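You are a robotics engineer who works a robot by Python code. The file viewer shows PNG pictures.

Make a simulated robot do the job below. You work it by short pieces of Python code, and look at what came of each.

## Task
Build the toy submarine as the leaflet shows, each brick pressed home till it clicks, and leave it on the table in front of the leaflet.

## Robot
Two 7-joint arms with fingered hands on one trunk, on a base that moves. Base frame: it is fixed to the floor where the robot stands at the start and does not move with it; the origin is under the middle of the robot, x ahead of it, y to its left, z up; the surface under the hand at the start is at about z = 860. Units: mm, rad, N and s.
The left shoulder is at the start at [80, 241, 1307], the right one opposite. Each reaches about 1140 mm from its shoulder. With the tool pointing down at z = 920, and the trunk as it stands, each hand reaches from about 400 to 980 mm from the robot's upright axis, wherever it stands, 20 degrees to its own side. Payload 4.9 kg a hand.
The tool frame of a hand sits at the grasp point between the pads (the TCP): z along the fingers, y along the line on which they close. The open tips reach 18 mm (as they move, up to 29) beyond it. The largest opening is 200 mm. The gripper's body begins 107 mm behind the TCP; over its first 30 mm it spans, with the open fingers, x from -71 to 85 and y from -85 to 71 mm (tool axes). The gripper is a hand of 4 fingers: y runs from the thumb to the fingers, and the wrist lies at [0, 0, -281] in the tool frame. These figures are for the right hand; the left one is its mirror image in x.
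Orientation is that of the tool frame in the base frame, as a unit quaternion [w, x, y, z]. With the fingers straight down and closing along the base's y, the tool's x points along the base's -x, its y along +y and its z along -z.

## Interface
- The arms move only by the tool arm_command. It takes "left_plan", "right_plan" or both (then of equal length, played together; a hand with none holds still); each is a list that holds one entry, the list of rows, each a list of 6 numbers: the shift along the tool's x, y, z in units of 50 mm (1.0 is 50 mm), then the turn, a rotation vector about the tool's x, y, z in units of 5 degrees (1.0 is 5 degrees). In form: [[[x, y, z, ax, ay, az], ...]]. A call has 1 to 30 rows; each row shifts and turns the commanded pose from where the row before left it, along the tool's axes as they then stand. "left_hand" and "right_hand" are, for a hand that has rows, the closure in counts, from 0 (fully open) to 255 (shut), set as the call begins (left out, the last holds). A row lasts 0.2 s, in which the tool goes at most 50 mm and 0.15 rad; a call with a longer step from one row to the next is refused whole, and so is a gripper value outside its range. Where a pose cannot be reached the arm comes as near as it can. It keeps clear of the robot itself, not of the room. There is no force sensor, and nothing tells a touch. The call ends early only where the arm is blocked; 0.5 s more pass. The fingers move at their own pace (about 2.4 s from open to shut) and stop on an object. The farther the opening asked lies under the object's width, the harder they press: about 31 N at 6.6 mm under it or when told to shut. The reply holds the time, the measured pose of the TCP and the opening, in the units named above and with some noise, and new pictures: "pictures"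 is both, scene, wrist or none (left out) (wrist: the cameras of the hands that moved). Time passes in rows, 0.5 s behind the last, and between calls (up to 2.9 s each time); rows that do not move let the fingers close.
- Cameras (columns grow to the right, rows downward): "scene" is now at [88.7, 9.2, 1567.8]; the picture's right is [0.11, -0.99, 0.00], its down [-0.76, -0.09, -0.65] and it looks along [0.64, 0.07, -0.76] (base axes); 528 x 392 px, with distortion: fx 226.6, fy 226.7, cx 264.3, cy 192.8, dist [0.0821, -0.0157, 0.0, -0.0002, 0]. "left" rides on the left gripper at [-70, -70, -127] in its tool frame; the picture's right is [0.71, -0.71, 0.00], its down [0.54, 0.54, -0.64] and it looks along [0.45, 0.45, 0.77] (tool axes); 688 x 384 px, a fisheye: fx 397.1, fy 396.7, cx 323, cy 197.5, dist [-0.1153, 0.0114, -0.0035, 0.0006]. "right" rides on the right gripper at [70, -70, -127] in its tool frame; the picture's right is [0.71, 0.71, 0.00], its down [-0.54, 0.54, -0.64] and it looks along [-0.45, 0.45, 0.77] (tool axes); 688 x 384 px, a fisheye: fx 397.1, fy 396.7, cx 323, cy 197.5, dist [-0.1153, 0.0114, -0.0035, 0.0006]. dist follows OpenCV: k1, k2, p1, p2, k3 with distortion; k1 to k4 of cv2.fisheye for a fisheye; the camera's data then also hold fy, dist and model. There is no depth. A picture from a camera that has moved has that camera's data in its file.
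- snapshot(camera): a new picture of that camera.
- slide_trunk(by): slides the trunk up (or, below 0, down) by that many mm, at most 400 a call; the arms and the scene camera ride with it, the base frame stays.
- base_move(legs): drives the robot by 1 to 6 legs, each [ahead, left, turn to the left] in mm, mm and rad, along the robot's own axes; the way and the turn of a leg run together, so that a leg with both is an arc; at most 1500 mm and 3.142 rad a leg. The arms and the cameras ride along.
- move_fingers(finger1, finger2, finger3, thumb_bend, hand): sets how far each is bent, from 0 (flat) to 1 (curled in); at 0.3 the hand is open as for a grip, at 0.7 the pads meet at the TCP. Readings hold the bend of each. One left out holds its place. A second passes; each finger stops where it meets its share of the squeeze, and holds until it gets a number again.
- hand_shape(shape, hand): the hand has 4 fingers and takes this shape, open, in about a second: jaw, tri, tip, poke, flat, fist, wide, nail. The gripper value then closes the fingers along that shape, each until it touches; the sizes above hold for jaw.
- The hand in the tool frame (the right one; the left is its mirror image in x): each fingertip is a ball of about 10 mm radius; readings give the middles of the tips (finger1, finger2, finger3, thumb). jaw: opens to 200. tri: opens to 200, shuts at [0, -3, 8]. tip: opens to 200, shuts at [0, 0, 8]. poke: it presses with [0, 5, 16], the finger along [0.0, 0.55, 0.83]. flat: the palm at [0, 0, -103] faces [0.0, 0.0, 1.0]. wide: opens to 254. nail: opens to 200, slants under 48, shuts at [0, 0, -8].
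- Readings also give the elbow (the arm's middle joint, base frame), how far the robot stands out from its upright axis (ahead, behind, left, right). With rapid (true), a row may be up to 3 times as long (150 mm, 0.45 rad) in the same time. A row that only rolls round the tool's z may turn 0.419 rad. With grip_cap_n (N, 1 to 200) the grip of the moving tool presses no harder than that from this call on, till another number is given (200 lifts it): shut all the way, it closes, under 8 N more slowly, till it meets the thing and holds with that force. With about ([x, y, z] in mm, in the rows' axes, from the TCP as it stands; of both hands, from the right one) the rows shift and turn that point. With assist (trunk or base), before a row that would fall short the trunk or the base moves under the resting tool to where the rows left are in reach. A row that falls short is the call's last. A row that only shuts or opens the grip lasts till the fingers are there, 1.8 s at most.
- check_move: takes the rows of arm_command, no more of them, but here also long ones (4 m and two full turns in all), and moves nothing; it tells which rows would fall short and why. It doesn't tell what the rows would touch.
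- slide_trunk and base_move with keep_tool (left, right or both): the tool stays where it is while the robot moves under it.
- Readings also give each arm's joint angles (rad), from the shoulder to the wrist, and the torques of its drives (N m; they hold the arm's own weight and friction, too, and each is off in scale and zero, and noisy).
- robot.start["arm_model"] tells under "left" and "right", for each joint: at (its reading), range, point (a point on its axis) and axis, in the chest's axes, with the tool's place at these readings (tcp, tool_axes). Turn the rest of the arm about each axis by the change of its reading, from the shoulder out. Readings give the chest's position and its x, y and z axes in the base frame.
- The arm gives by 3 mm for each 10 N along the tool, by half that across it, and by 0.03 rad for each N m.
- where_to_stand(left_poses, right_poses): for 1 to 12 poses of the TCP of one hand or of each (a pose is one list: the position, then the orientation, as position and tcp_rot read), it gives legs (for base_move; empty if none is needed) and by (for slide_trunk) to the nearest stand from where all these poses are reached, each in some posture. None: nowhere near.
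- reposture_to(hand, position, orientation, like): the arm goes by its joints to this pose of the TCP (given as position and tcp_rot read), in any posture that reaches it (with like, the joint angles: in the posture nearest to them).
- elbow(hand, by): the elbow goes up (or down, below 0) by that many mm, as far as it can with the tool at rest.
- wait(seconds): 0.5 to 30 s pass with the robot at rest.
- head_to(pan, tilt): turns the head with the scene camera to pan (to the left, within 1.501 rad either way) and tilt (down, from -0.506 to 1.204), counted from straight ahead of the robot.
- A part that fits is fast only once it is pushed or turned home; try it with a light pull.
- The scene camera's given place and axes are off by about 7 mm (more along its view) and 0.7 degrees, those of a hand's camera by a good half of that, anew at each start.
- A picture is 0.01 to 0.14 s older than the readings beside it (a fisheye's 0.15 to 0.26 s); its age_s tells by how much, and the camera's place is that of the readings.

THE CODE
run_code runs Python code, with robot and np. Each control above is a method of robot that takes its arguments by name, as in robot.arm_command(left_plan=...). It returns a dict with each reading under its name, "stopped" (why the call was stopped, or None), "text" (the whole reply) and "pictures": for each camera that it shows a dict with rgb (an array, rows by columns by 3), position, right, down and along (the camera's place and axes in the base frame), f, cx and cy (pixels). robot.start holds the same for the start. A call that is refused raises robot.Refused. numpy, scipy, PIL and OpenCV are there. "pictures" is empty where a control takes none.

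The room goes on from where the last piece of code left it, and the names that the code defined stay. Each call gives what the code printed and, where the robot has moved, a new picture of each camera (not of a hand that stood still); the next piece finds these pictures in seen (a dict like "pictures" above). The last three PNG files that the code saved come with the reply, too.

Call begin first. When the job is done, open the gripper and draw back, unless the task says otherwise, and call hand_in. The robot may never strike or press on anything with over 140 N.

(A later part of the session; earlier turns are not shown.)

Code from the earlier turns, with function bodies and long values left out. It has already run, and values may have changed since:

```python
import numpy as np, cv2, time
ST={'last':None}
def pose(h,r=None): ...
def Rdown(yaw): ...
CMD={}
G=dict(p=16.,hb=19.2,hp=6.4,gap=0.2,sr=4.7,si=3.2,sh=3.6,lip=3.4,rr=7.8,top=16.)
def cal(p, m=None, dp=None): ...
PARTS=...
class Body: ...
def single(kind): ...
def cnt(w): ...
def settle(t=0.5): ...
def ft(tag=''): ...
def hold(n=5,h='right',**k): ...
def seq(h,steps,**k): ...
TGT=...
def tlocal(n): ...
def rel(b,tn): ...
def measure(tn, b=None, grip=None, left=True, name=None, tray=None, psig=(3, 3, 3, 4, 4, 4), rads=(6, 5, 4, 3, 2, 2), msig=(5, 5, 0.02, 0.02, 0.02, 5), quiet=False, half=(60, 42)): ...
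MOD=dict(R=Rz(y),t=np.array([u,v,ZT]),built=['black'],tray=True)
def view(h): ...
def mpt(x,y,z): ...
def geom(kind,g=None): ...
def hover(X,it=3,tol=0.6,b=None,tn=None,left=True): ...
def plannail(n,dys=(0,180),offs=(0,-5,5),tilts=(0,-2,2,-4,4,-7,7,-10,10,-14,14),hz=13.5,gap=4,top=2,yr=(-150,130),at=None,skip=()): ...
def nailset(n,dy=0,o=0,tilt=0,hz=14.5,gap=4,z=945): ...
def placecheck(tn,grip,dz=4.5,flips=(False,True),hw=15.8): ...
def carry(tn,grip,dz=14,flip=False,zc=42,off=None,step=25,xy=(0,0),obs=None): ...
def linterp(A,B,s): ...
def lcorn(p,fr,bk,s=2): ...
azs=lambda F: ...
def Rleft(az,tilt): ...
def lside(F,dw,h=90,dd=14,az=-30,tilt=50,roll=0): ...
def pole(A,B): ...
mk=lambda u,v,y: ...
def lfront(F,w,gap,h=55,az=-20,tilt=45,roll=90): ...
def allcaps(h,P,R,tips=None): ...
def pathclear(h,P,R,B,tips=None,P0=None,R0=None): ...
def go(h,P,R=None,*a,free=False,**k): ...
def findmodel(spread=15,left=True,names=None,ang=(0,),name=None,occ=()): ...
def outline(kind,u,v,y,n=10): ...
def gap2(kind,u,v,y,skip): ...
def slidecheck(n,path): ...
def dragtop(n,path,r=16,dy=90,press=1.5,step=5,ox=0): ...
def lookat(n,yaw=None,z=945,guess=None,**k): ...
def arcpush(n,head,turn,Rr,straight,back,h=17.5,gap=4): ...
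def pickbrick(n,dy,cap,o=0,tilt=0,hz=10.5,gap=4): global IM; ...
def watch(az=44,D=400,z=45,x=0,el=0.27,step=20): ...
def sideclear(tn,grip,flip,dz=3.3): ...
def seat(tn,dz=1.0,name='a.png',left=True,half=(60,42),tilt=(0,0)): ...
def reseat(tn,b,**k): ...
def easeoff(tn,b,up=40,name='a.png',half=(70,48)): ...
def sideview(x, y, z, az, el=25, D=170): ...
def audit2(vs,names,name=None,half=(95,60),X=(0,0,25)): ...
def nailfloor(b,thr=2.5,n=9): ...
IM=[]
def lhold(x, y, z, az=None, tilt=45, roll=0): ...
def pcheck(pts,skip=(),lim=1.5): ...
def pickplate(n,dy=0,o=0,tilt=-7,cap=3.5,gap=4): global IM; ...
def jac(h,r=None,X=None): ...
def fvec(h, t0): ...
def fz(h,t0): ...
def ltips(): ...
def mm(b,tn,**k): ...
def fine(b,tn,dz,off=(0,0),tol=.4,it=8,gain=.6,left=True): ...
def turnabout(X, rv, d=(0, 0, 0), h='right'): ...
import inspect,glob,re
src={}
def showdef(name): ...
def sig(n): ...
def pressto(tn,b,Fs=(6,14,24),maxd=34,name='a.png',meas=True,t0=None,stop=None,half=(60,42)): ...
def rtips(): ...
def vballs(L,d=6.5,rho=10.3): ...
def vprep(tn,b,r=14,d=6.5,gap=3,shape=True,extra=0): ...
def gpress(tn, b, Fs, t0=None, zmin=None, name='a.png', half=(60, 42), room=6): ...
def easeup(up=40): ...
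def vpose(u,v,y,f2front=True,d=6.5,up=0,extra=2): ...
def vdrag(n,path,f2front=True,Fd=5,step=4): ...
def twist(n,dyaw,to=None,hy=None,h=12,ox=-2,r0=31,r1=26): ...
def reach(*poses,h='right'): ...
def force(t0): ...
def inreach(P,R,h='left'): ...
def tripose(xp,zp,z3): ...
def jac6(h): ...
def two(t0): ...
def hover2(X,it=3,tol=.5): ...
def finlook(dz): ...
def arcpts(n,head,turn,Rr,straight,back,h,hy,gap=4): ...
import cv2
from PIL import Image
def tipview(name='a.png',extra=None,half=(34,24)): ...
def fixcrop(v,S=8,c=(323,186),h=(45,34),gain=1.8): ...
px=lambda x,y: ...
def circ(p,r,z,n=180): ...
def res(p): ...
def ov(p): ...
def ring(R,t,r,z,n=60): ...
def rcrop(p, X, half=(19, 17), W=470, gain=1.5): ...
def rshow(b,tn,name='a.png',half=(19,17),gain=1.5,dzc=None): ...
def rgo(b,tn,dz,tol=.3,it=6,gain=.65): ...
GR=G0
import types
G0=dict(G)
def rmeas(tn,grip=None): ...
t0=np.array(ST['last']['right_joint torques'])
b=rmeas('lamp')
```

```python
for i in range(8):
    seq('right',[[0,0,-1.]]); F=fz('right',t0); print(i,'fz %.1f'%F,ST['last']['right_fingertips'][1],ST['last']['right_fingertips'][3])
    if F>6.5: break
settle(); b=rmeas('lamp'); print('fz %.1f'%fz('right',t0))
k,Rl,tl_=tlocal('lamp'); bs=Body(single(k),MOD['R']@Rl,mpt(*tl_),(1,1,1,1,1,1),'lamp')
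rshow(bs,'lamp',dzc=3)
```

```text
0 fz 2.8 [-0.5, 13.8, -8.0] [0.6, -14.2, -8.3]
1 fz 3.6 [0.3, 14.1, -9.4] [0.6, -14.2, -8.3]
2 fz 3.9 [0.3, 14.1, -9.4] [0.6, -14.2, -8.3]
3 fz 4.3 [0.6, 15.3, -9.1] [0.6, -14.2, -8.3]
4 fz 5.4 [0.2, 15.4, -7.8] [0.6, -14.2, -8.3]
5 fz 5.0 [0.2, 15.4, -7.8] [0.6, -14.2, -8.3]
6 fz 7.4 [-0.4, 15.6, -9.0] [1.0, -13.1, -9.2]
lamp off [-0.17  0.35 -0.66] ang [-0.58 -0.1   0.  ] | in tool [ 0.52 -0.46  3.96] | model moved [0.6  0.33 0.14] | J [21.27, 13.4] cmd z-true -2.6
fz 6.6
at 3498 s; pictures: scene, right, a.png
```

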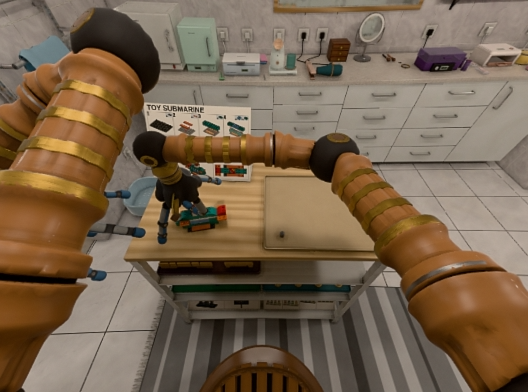

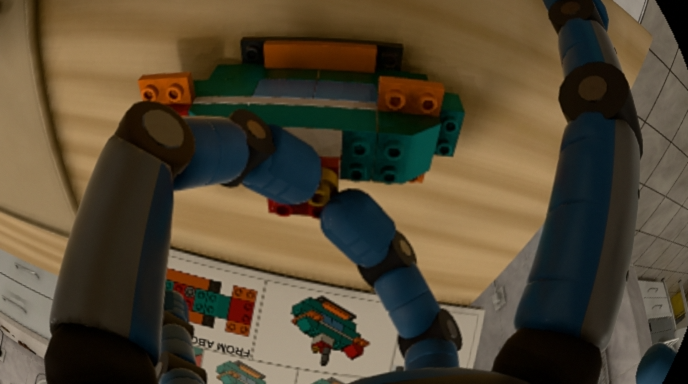

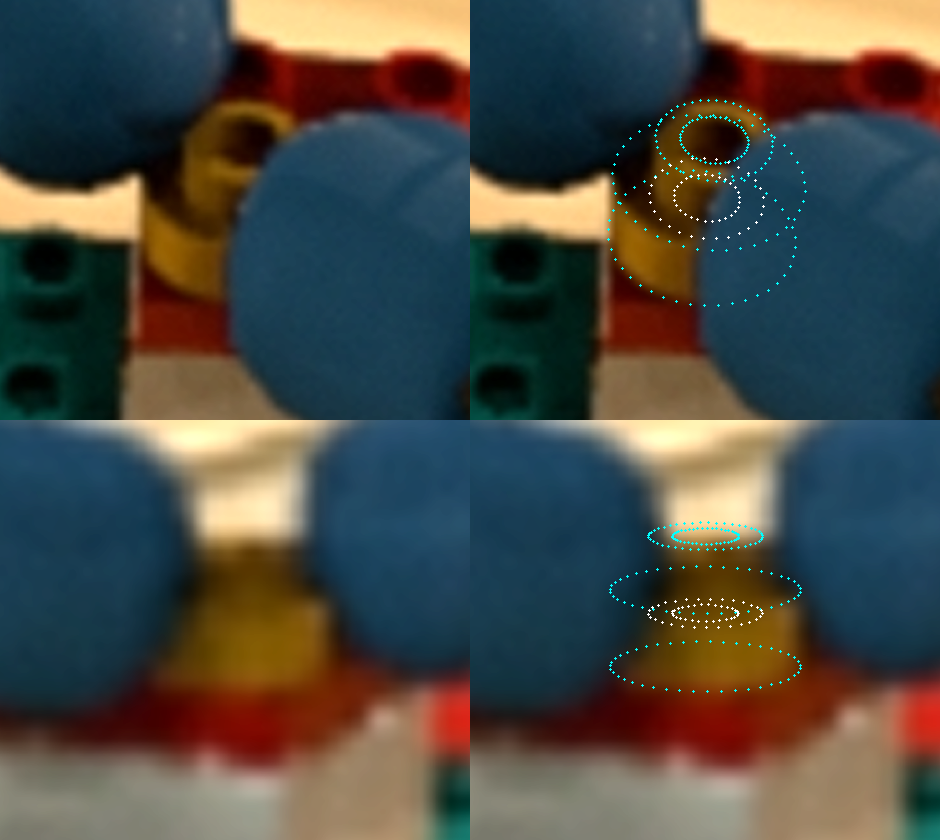

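```python
seq('right',[[0,0,-1.]]*2); print('fz %.1f'%fz('right',t0))
for i in range(6):
    seq('right',[[0,0,1.2]]); F=fz('right',t0)
    if F<2: break
print(i,F)
hold(3,hand=cnt(26),grip_cap_n=200); ST['slant']=True; seq('right',[[0,0,3],[0,0,7],[0,0,14]]); settle()
b=seat('lamp',0.1,name=None); rshow(b,'lamp',dzc=3)
```

```text
fz 10.4
4 0.4999354863742043
lamp off [-0.05  0.   -0.38] ang [-0.27  0.49  0.  ] | in tool [ 3.25 -1.66 28.65] | model moved [ 1.98 -2.13 -0.1 ] | J [24.2, 17.26] cmd z-true 0.3
at 3505 s; pictures: scene, right, a.png
```

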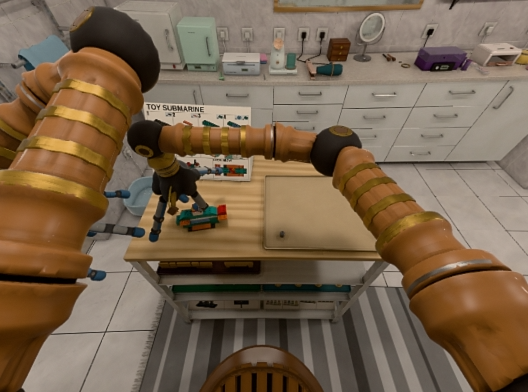

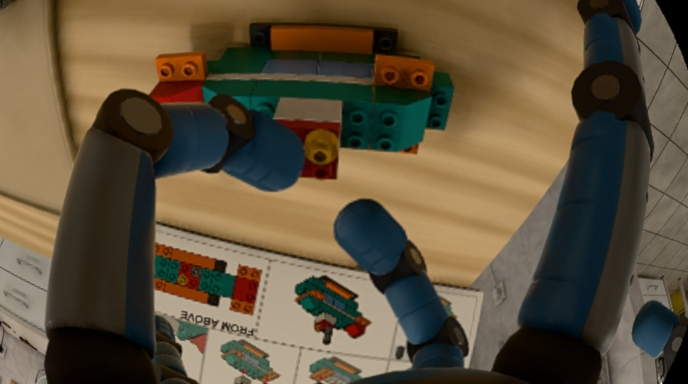

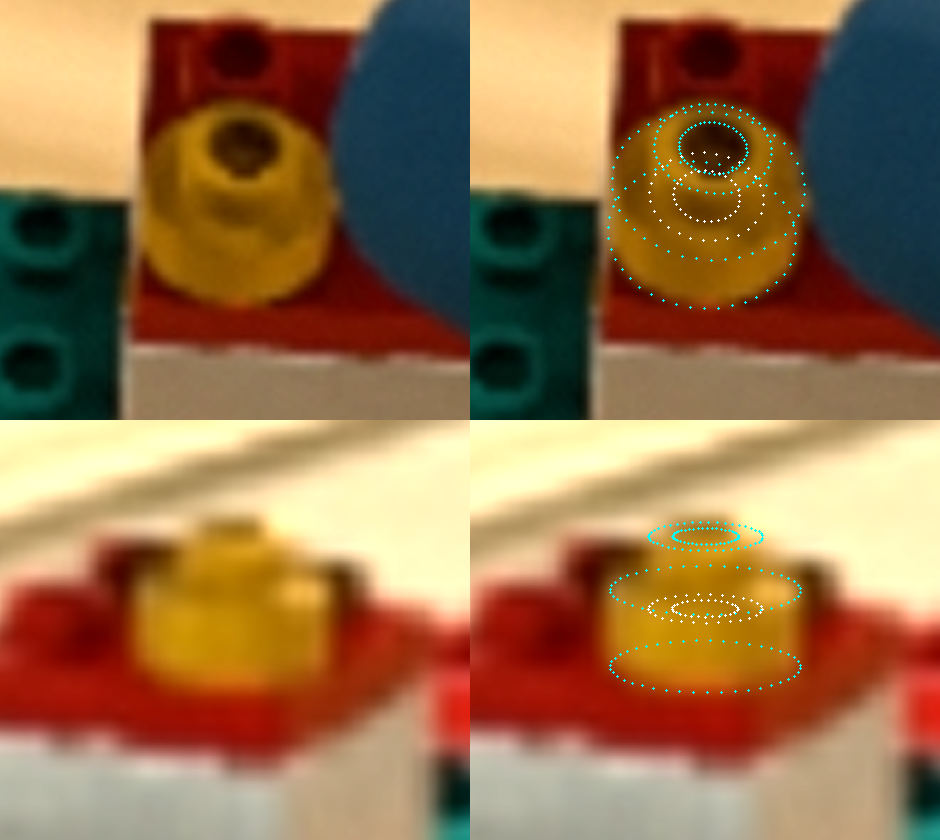

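```python
def notchpress(tn,b,F=11):
    k,x,y,z,_=TGT[tn]; top=z+geom(k)['h']+4.45
    hold(8,hand=cnt(0),grip_cap_n=12); ft()
    b=measure(tn,b=b,quiet=True,psig=(.2,.2,1,.5,.5,.1),rads=(3,2,2))
    b=hover((x,y,top+8.6+3.5+max(0,rel(b,tn)[0][2])),b=b,tn=tn,tol=.5)
    t0=np.array(ST['last']['right_joint torques']); ST['t0']=t0; z0=pose('right')[0][2]
    for i in range(14):
        seq('right',[[0,0,-1.1]]); f=fz('right',t0)
        if f>F or pose('right')[0][2]<z0-8.5: break
    settle(); b=seat(tn,0.1,name=None); print('steps',i+1,'fz %.1f'%fz('right',t0),'sank %.1f'%(z0-pose('right')[0][2]),rtips()[[1,3]]); rshow(b,tn,name='b.png',half=(26,22),dzc=geom(k)['h']/2+2)
    for i in range(10):
        seq('right',[[0,0,1.5]])
        if fz('right',t0)<1.5: break
    seq('right',[[0,0,3],[0,0,7],[0,0,14]]); settle()
    hold(5,hand=cnt(30),grip_cap_n=200)
    b=seat(tn,0.1,name=None); rshow(b,tn,half=(22,20),dzc=geom(k)['h']/2); return b
b=notchpress('lamp',b)
```

```text
3507.6 nail 0.2 [0.26, 0.76, 0.26, 0.65] [[116.0, 0.1, 5.9], [0.4, 6.7, -9.8], [-114.7, -0.7, 6.1], [-0.7, -7.0, -8.5]]
lamp off [-0.14 -0.04 -0.45] ang [-0.26  0.51  0.  ] | in tool [ 3.18 -1.75 28.65] | model moved [-0.03  0.11 -0.02] | J [24.05, 17.01] cmd z-true 0.4
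lamp off [-0.08 -0.03 -0.52] ang [ 0.26 -0.07  0.  ] | in tool [ 3.54 -0.36 14.29] | model moved [0.06 0.47 0.09] | J [24.03, 17.11] cmd z-true 0.1
tips at [  7.7    8.06 119.2 ]
lamp off [-0.12  0.06 -0.66] ang [ 0.51 -0.01  0.  ] | in tool [ 2.24 -0.23 10.1 ] | model moved [-0.79 -0.15 -0.13] | J [18.11, 10.36] cmd z-true -5.3
steps 9 fz 12.8 sank 3.6 [[ 12.8    4.37 115.89]
 [  3.97  13.79 115.53]]
lamp off [-0.33 -0.14 -0.49] ang [-1.03  0.72  0.  ] | in tool [ 4.51 -0.53 34.97] | model moved [-0.03  0.85  0.06] | J [24.04, 17.4] cmd z-true 1.1
at 3518 s; pictures: scene, right, b.png, a.png
```

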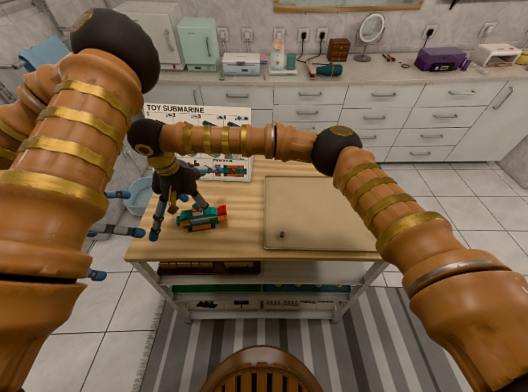

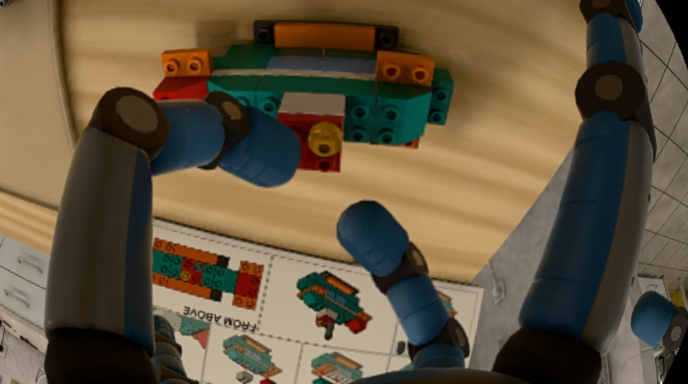

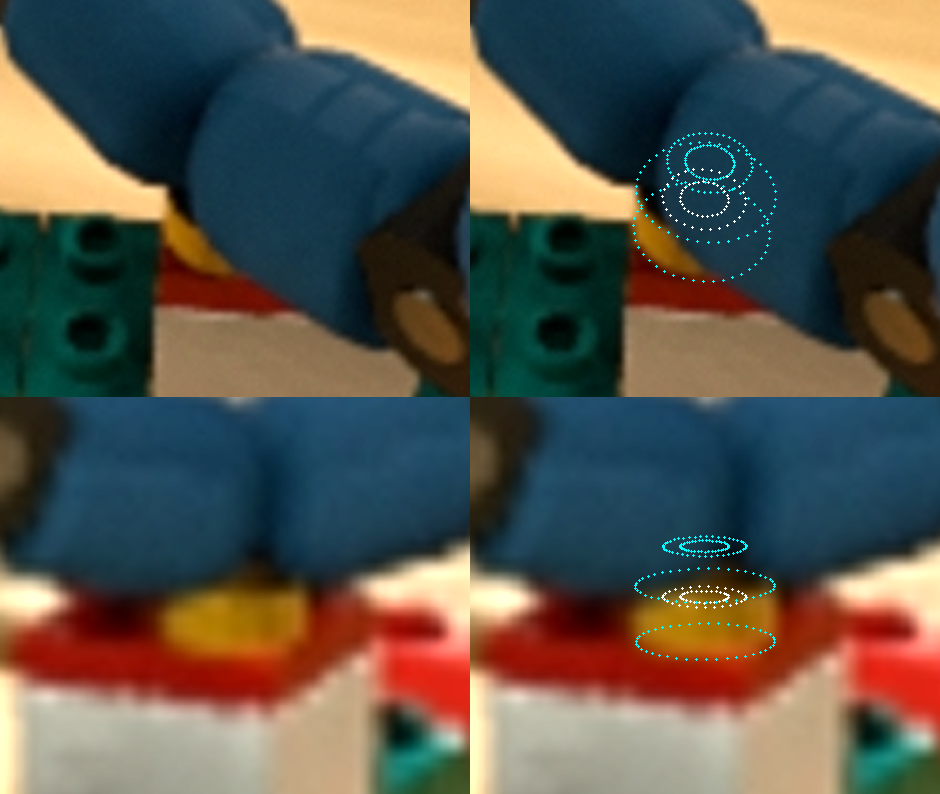

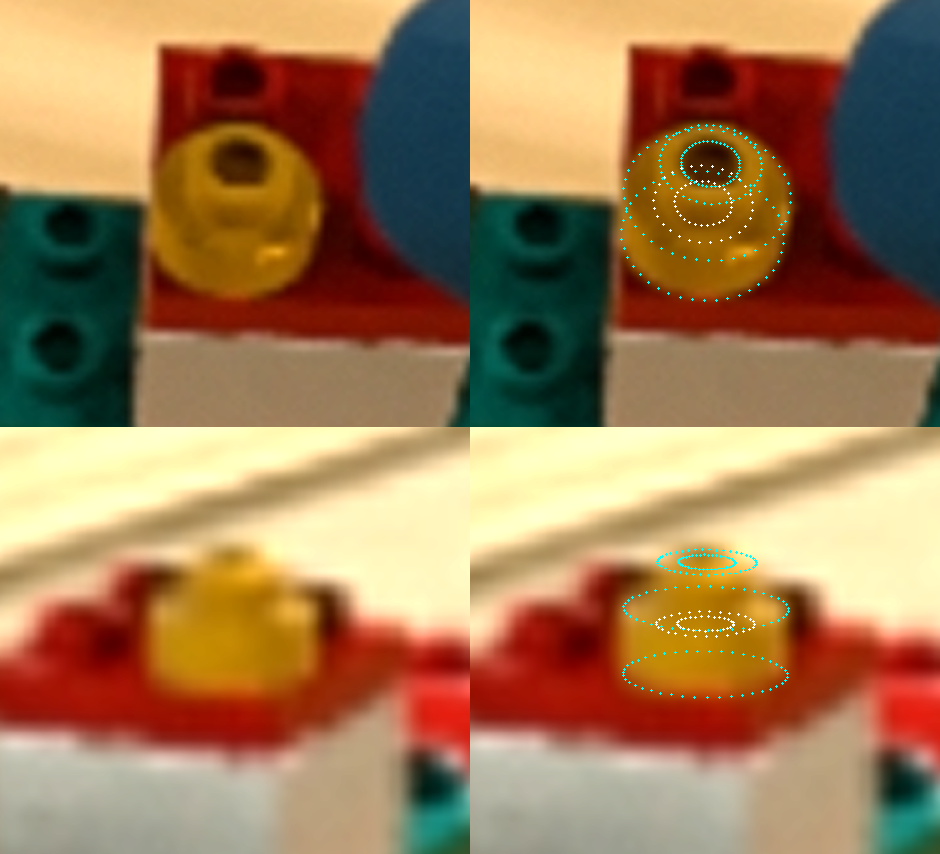

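```python
MOD['built'].append('lamp')
go('right',CMD['right'][0]+[0,0,20],quiet=True,step=20)
go('right',[90,400,1010],Rdown(-5),quiet=True)
plannail('greyA',dys=(0,),offs=(0,),tilts=(-7,),hz=13)
IM.clear() if isinstance(IM,list) else None
b=nailset('greyA',0,0,-7,hz=13,gap=4)
def tshow(b,h,name='a.png'):
    v=view('right'); p=cal(v,dp=np.zeros(6)); P,R=v['tcp']; t=P+R@b.grip[0]; Rb=R@b.grip[1]
    im,f=rcrop(p,P+R@[0,0,-6],(22,24),W=520,gain=1.8); o=im.copy()
    for r,z in ((7.7,0),(7.7,h),(4.6,h+4.45),(2.66,h+4.45)):
        for q in f(ring(Rb,t,r,z,44)): cv2.circle(o,(int(round(q[0])),int(round(q[1]))),1,(0,255,255),-1)
    return np.hstack([im,o])
Image.fromarray(tshow(b,19.2)).save('a.png')
```

```text
greyA (3.3, 0, 0, 0, -7, [(49.6, 'rimN'), (8.7, 'rimL'), (50.6, 'rimL'), (41.4, 'rimN')], (31.9, 13.1))
fit {('r0', 'greyA'): (61, 0.44)}
greyA at [ 74.64 363.61 865.5 ] [-0.    0.    0.01] moved [1.18 0.08 0.01] | hand -cmd [ 0.75 -4.11  0.69] dp [-0.01 -0.    0.18  0.   -0.    0.  ]
servo 1 true-P [-0.59 -0.02 -0.06] [1.21, 17.49, 15.75, 3.24] misfit {}
servo 2 true-P [-0.01 -0.74  0.51] [1.36, 17.16, 15.65, 3.15] misfit {}
open t 3529.5 sc 10 z -0.0 in tool [1.74 0.7  5.26] rot 0 tips [21.6 -8.3] [-21.8  -7.8] ball h 13.4 J [17.16, 15.65]
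at 3529 s; pictures: scene, right, a.png
```

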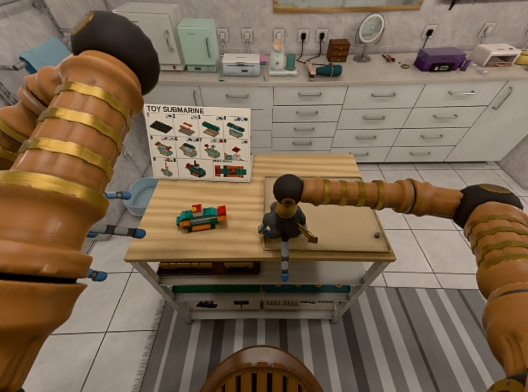

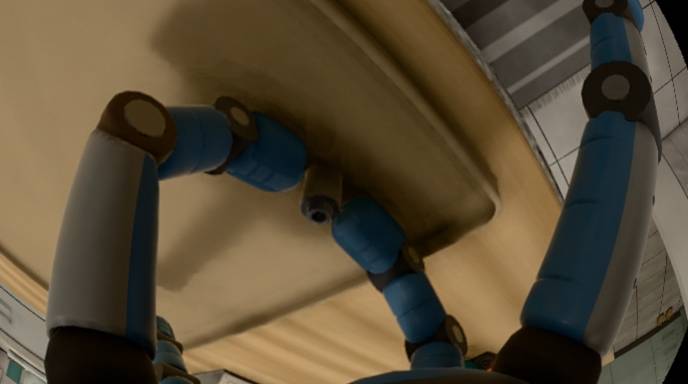

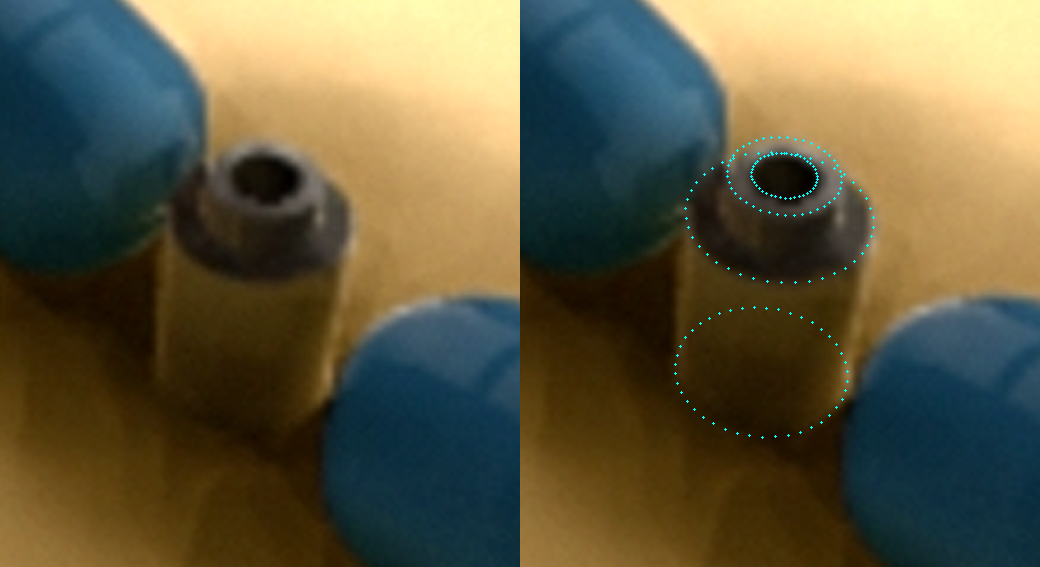

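```python
g_open=(b.grip[0].copy(),b.grip[1].copy())
hold(8,hand=cnt(5.4),grip_cap_n=3.5); ft(); A=tshow(b,19.2)
seq('right',[[0,0,3]]*2); settle(1); ft(); B=tshow(b,19.2)
Image.fromarray(np.vstack([A,B])).save('a.png')
```

```text
3531.6 nail 11.0 [0.17, 0.73, 0.17, 0.63] [[128.3, 0.1, -1.0], [0.1, 15.8, -8.0], [-129.2, 0.8, -1.2], [0.1, -14.8, -6.6]]
 3533.3 nail 11.0 [0.17, 0.73, 0.17, 0.63] [[128.3, 0.1, -1.0], [0.1, 15.8, -8.0], [-129.2, 0.8, -1.2], [0.1, -14.8, -6.6]]
at 3533 s; pictures: scene, right, a.png
```

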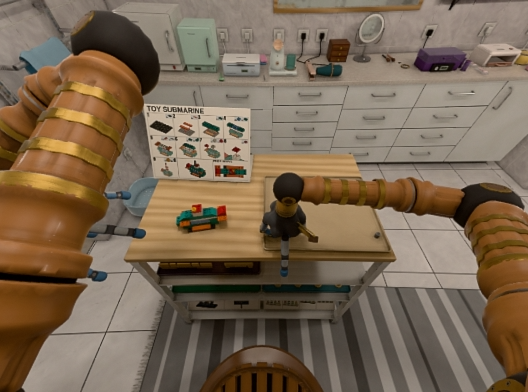

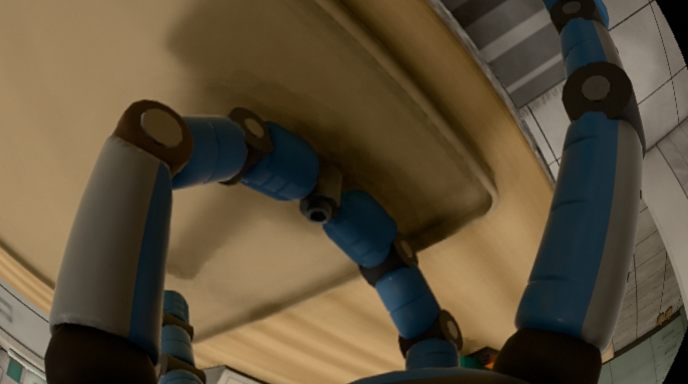

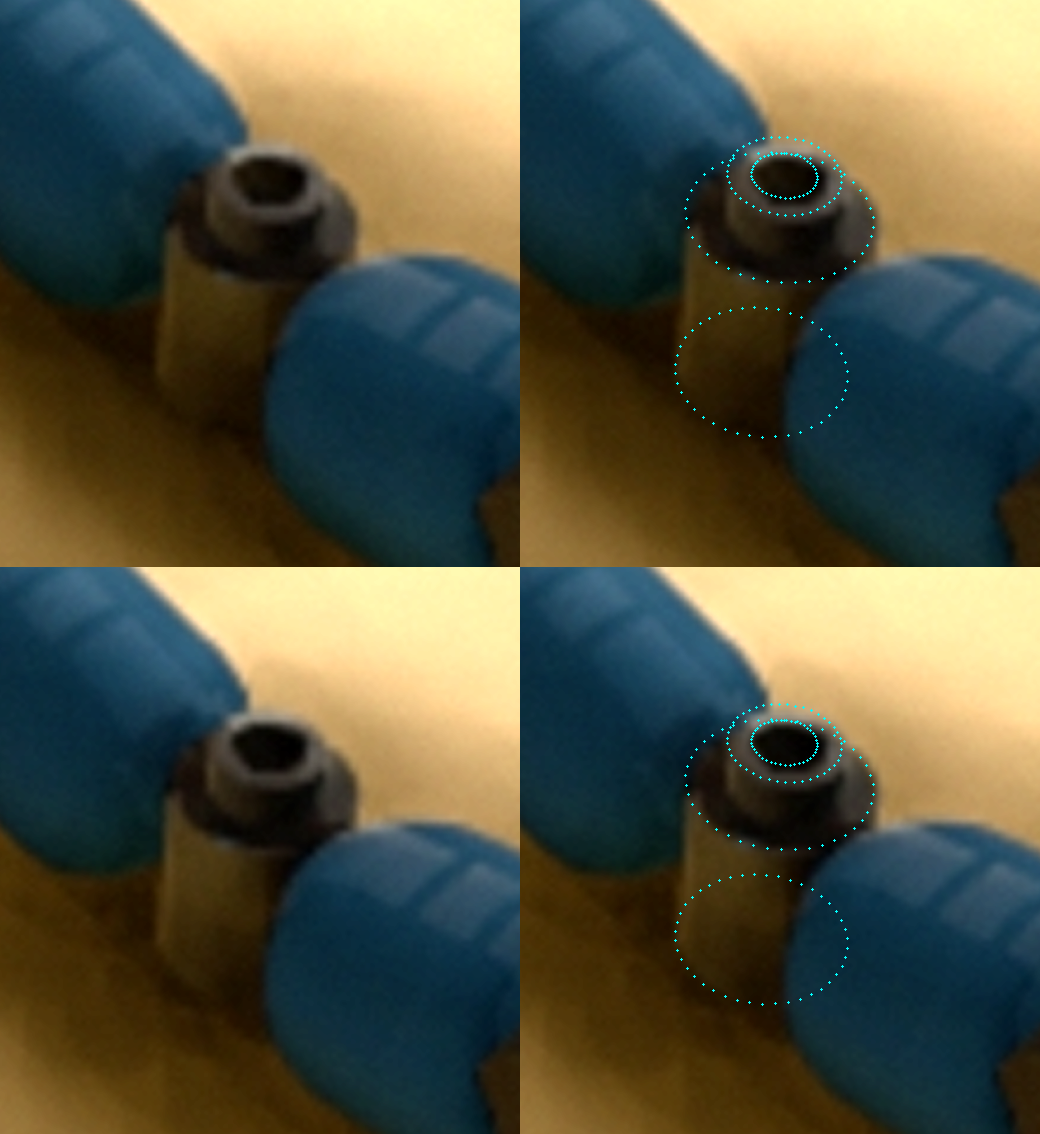

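```python
del PARTS['greyA']
grip=(g_open[0]+[0,-.3,0],g_open[1])
placecheck('per1',grip,flips=(-135,),hw=7.7)
seq('right',[[0,0,4],[0,0,6]]+[[0,0,10]]*3)
watch(56,395,x=-8,z=100)
ST['off']=np.array([1,0.,1])
b=carry('per1',grip,dz=22,flip=-135,zc=126,step=15)
b=measure('per1',grip=b.grip,quiet=False,psig=(1,1,1,2,2,.1),rads=(4,3,2,2))
rshow(b,'per1',half=(24,24),gain=1.6,dzc=6)
```

```text
per1 -135 [ -0.33  -7.01 -34.78] [[(53.2, 'MorF'), (3.2, 'Mlid'), (84.1, 'MorR'), (3.5, 'Mlid')], [(67.1, 'MorF'), (4.7, 'Mlid'), (96.4, 'Mfin'), (5.1, 'Mlid')]]
left err [-0.02  0.24  1.61] [(103.9, 'table', 'th')]
per1 off [-2.8   1.27 22.81] ang [-0.35  0.42  0.  ] | in tool [1.58 0.02 5.33] | model moved [ 0.53 -1.19 -0.05] | J [24.58, 17.07] cmd z-true 0.1
fit {('r0', 'per1'): (24, 0.32), ('r0', 'model'): (1069, 0.37), ('l1', 'per1'): (23, 0.25), ('l1', 'model'): (842, 0.36)}
per1 off [-2.86  1.3  22.83] ang [-0.47  0.49  0.  ] | in tool [ 1.57 -0.04  5.3 ] | model moved [-0.01 -0.07  0.  ] | J [24.58, 17.07] cmd z-true 0.1
at 3543 s; pictures: scene, right, left, a.png
```

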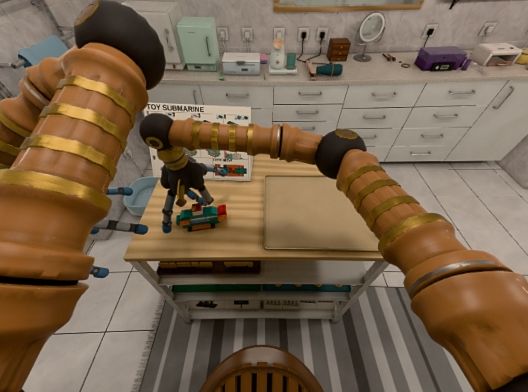

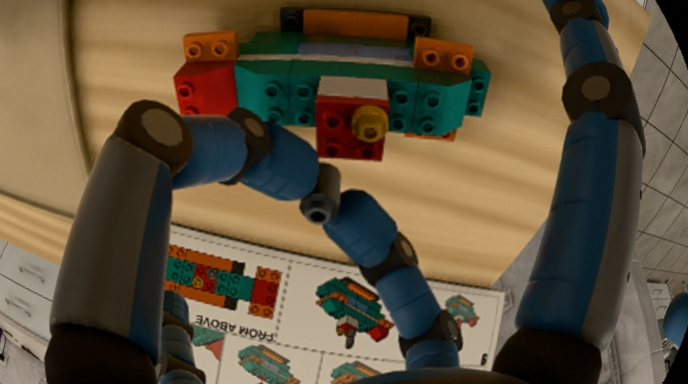

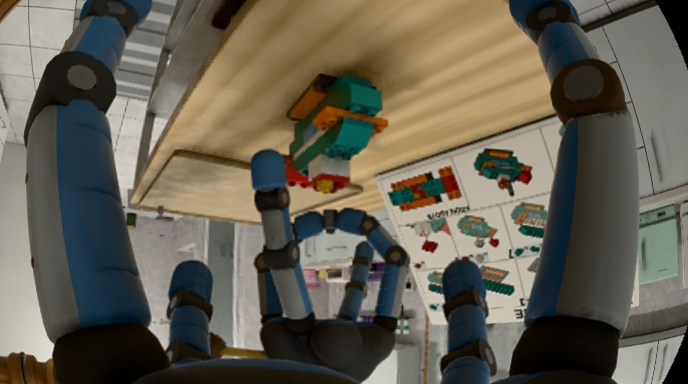

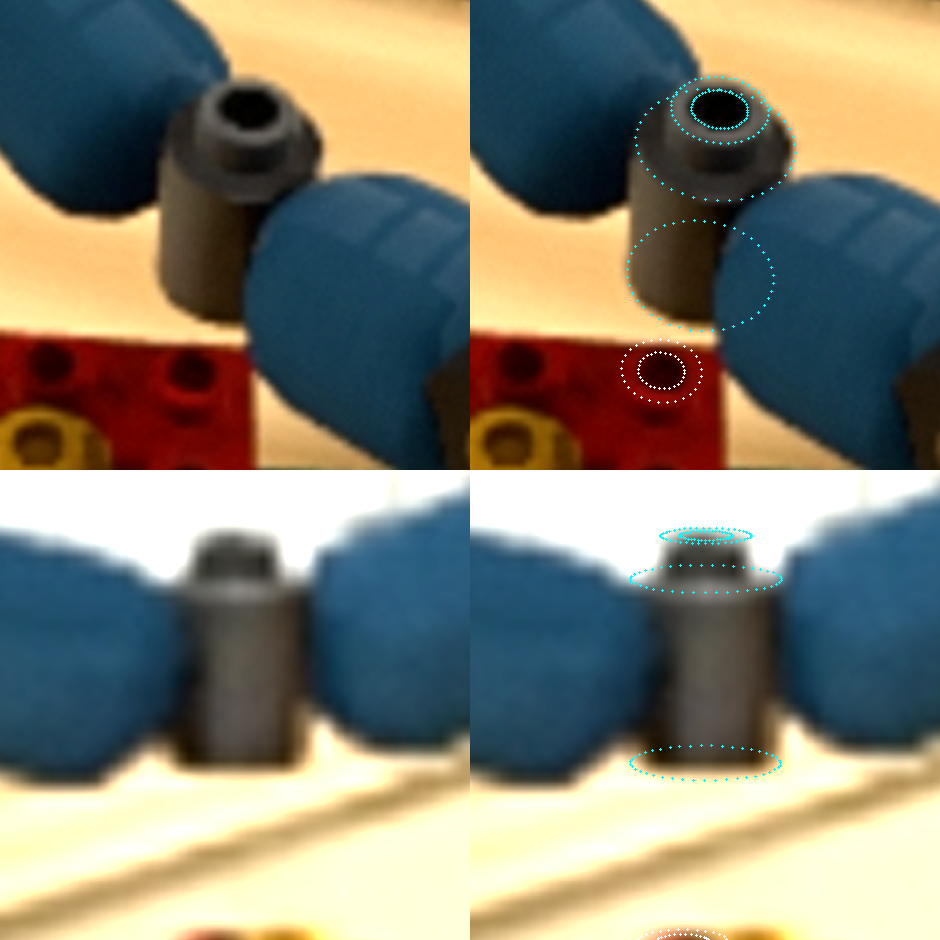

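```python
GR=(b.grip[0]+[0,0,-.3],b.grip[1].copy())
b=rmeas('per1')
b=rgo(b,'per1',13,tol=.6,it=2)
b=rgo(b,'per1',6.2)
rshow(b,'per1',half=(24,24),gain=1.6,dzc=6)
```

```text
per1 off [-2.82  1.48 23.15] ang [-0.46  0.5   0.  ] | in tool [ 1.67 -0.14  4.99] | model moved [ 0.14 -0.    0.  ] | J [24.58, 17.07] cmd z-true 0.1
per1 off [-0.17 -0.37 13.06] ang [-0.42  0.46  0.  ] | in tool [ 1.7  -0.11  4.99] | model moved [-0.49 -0.07 -0.08] | J [24.69, 17.07] cmd z-true 0.0
per1 off [0.42 0.63 5.98] ang [-0.48  0.41  0.  ] | in tool [ 1.72 -0.11  4.99] | model moved [0.9  0.43 0.1 ] | J [24.62, 17.24] cmd z-true 0.3
per1 off [-0.38 -0.01  6.46] ang [-0.42  0.43  0.  ] | in tool [ 1.69 -0.12  5.01] | model moved [-0.76  0.53  0.03] | J [24.37, 16.96] cmd z-true -0.1
per1 off [-0.38 -0.02  6.41] ang [-0.42  0.42  0.  ] | in tool [ 1.68 -0.11  5.01] | model moved [-0.01  0.01  0.01] | J [24.45, 17.23] cmd z-true -0.2
per1 off [0.09 0.25 5.86] ang [-0.4   0.46  0.  ] | in tool [ 1.72 -0.06  4.99] | model moved [-0.06 -0.67 -0.08] | J [24.52, 16.99] cmd z-true 0.2
at 3548 s; pictures: scene, right, a.png
```

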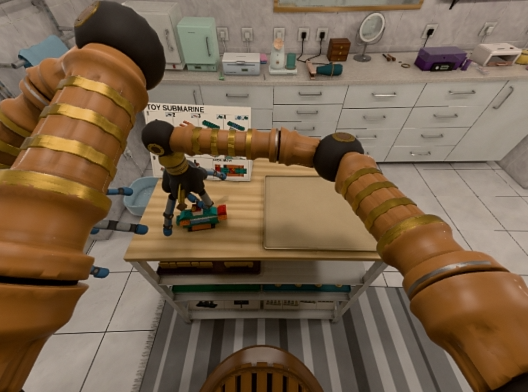

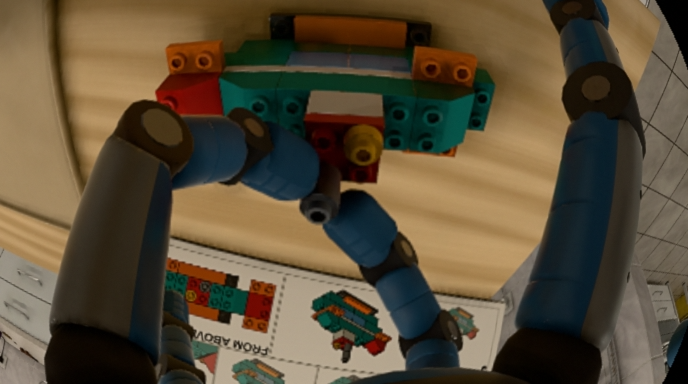

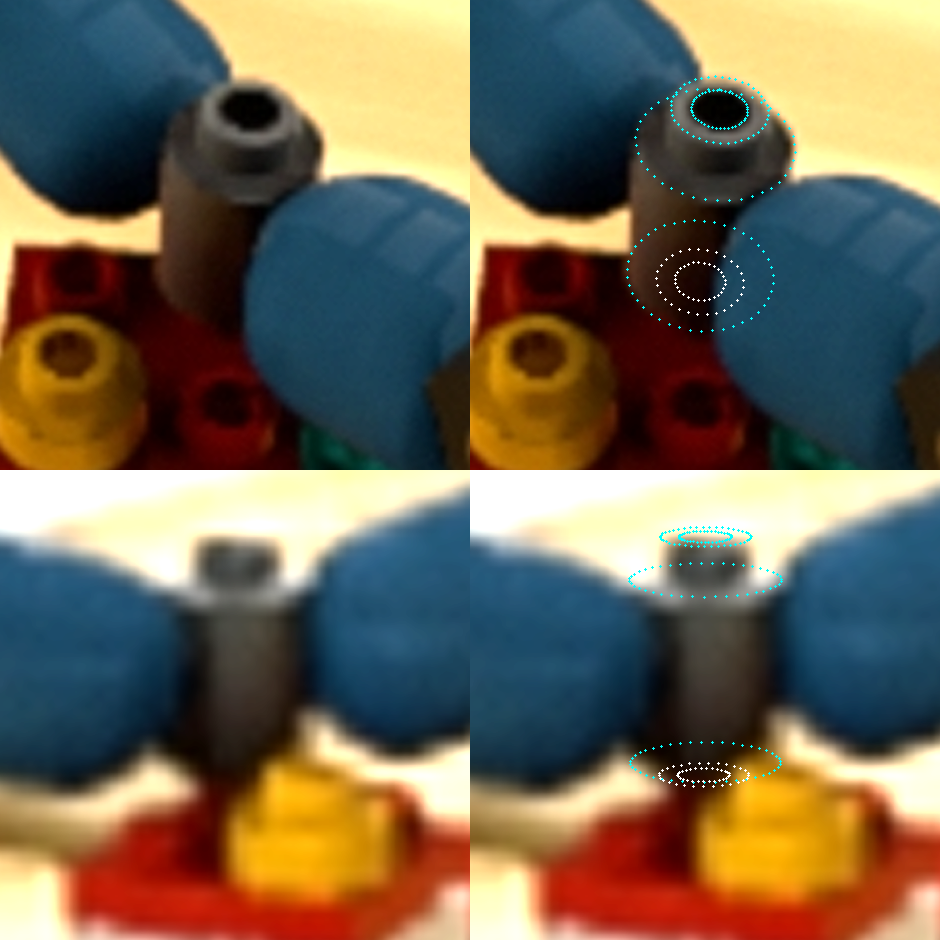

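```python
t0=np.array(ST['last']['right_joint torques']); ST['t0']=t0
for i in range(9):
    seq('right',[[0,0,-1.]]); F=fz('right',t0); print(i,'fz %.1f'%F,ST['last']['right_fingertips'][1],ST['last']['right_fingertips'][3])
    if F>6: break
settle(); b=rmeas('per1'); print('fz %.1f'%fz('right',t0))
def seated(tn):
    k,Rl,tl_=tlocal(tn); return Body(single(k),MOD['R']@Rl,mpt(*tl_),(1,1,1,1,1,1),tn)
rshow(seated('per1'),'per1',half=(24,24),gain=1.6,dzc=9)
```

```text
0 fz -0.1 [0.1, 15.8, -8.0] [0.1, -14.8, -6.6]
1 fz 0.5 [0.1, 15.8, -8.0] [0.1, -14.8, -6.6]
2 fz 0.9 [0.1, 15.8, -8.0] [0.4, -14.7, -8.4]
3 fz 1.7 [0.1, 15.8, -8.0] [0.4, -14.7, -8.4]
4 fz 3.8 [0.1, 15.8, -8.0] [0.4, -14.7, -8.4]
5 fz 3.3 [0.1, 15.8, -8.0] [0.4, -14.7, -8.4]
6 fz 3.3 [0.1, 15.8, -8.0] [0.4, -14.7, -8.4]
7 fz 3.2 [0.1, 15.8, -8.0] [0.4, -14.7, -8.4]
8 fz 5.4 [0.1, 15.8, -8.0] [0.4, -14.7, -8.4]
per1 off [-0.52 -0.11 -1.48] ang [-0.56  0.38  0.  ] | in tool [ 1.32 -0.06  5.02] | model moved [ 0.13 -0.05  0.04] | J [22.19, 14.39] cmd z-true -1.4
fz 5.0
at 3553 s; pictures: scene, right, a.png
```

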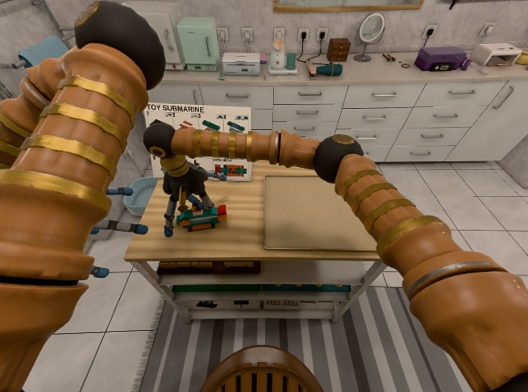

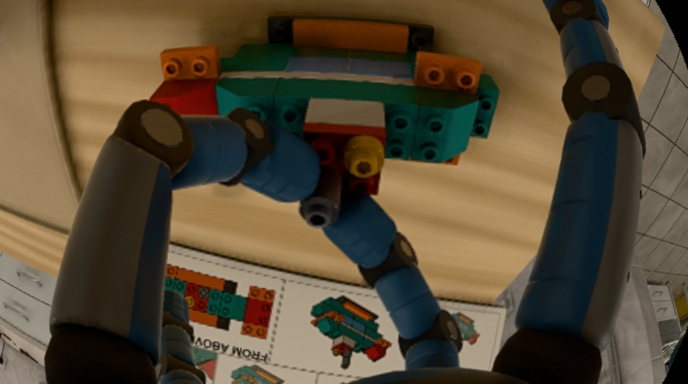

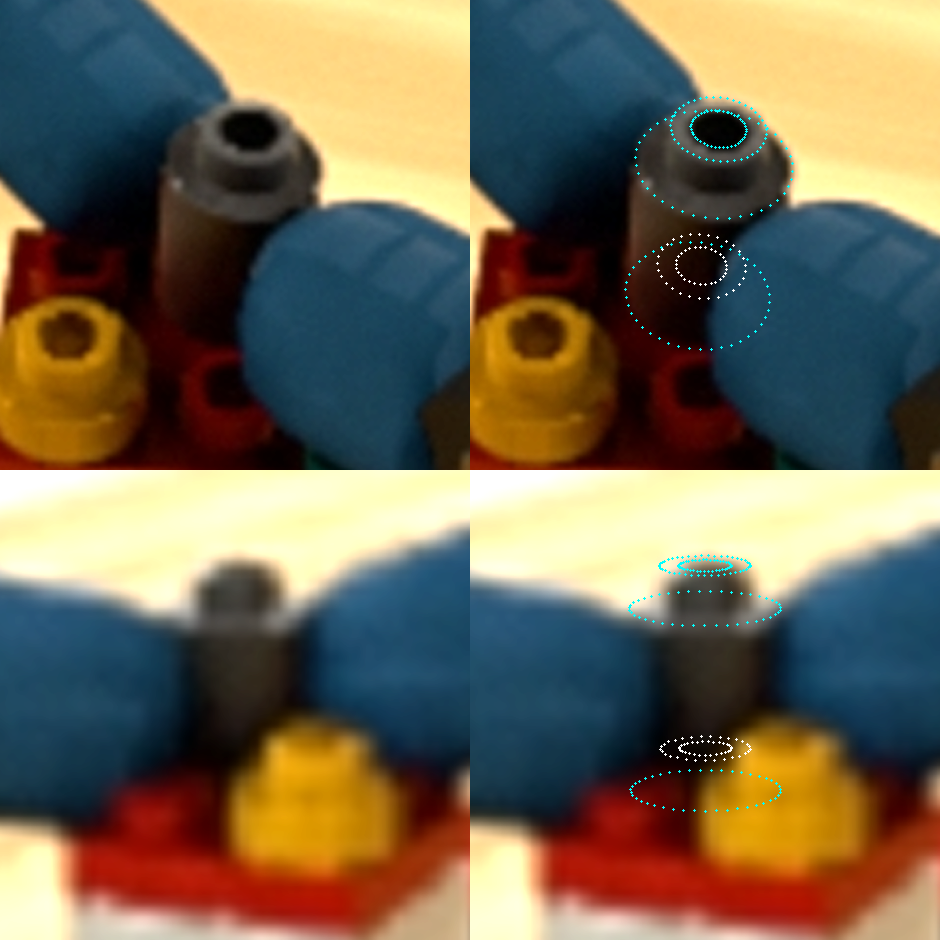

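```python
seq('right',[[0,0,1.]]); seq('right',[[0,0,.8]]); print('fz %.1f'%fz('right',t0))
hold(3,hand=cnt(28),grip_cap_n=200); ST['slant']=True; seq('right',[[0,0,3],[0,0,7],[0,0,10],[0,0,14]]); settle()
b=seat('per1',0.1,name=None); rshow(b,'per1',half=(24,24),gain=1.6,dzc=9)
```

```text
fz 2.9
per1 off [-0.02  0.01 -0.36] ang [ 0.08 -0.34  0.  ] | in tool [ 4.38 -0.74 36.95] | model moved [-0.36 -0.25 -0.08] | J [24.15, 16.88] cmd z-true 1.2
at 3557 s; pictures: scene, right, a.png
```

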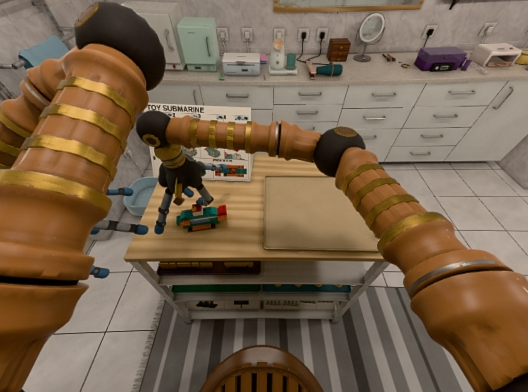

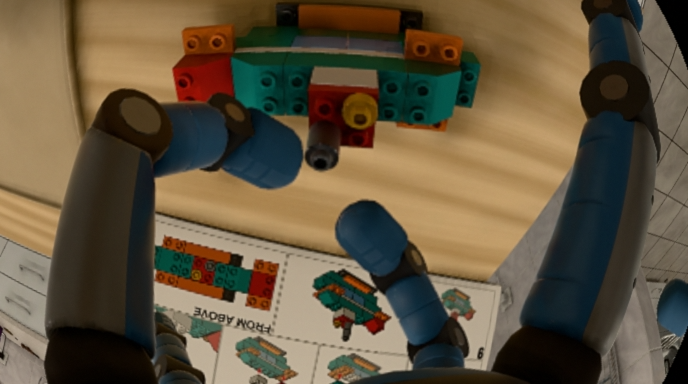

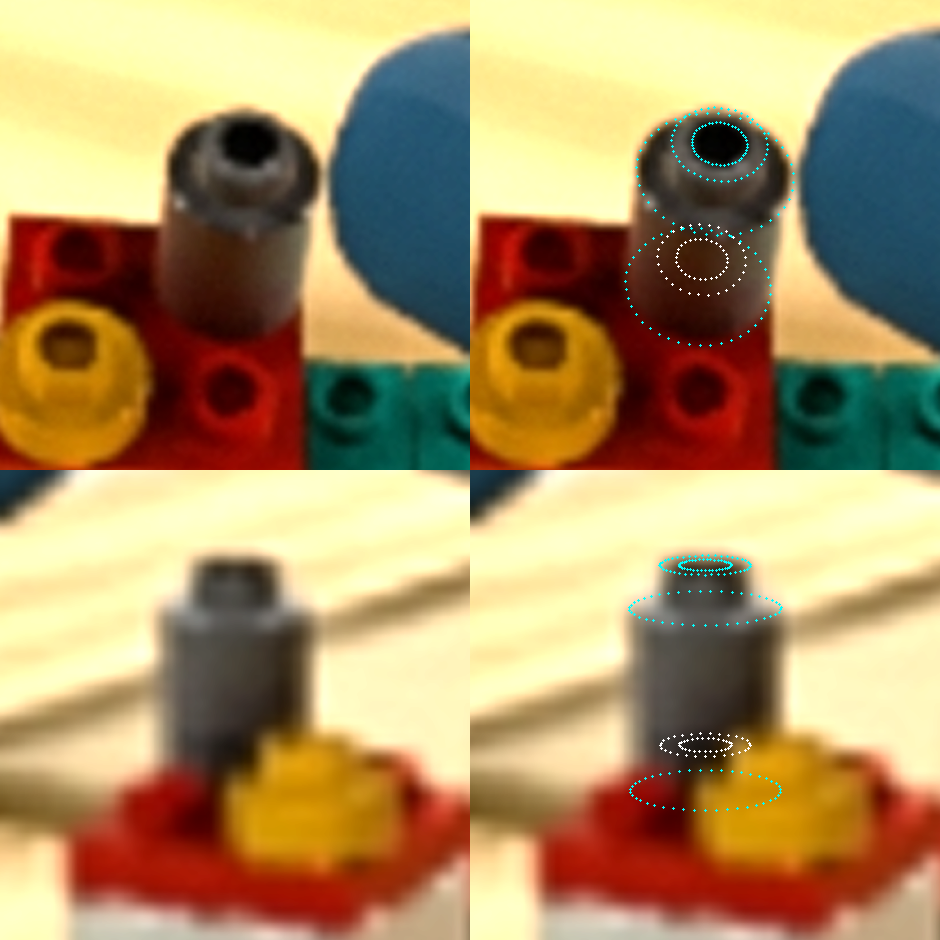

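```python
b=notchpress('per1',b,F=8.5)
```

```text
3560.0 nail 0.0 [0.25, 0.76, 0.22, 0.65] [[117.6, -0.1, 4.7], [-0.6, 7.2, -8.0], [-121.2, 0.0, 4.5], [0.0, -7.2, -7.6]]
per1 off [-0.    0.02 -0.21] ang [ 0.08 -0.35  0.  ] | in tool [ 4.32 -0.75 36.78] | model moved [ 0.08 -0.15 -0.01] | J [24.58, 16.97] cmd z-true 1.2
per1 off [ 0.1   0.09 -0.16] ang [ 0.33 -0.93  0.  ] | in tool [ 5.43  0.13 28.34] | model moved [ 0.01  0.25 -0.01] | J [24.83, 17.01] cmd z-true 0.6
per1 off [ 0.05  0.17 -0.08] ang [ 0.35 -0.62  0.  ] | in tool [ 4.92  0.32 27.41] | model moved [ 0.68 -0.25 -0.06] | J [24.69, 17.2] cmd z-true 1.0
tips at [ -8.48  -8.16 131.5 ]
per1 off [ 0.09  0.13 -0.37] ang [ 0.85 -0.65  0.  ] | in tool [ 5.61  0.16 23.47] | model moved [-1.03  0.05  0.06] | J [20.34, 12.3] cmd z-true -3.7
steps 8 fz 9.2 sank 3.2 [[ -4.74 -13.51 128.69]
 [-14.86  -3.4  128.31]]
per1 off [ 0.08 -0.13 -0.33] ang [-0.4   0.07  0.  ] | in tool [ 9.69  0.38 49.03] | model moved [ 0.22 -0.32 -0.03] | J [24.4, 17.22] cmd z-true 0.4
at 3571 s; pictures: scene, right, b.png, a.png
```

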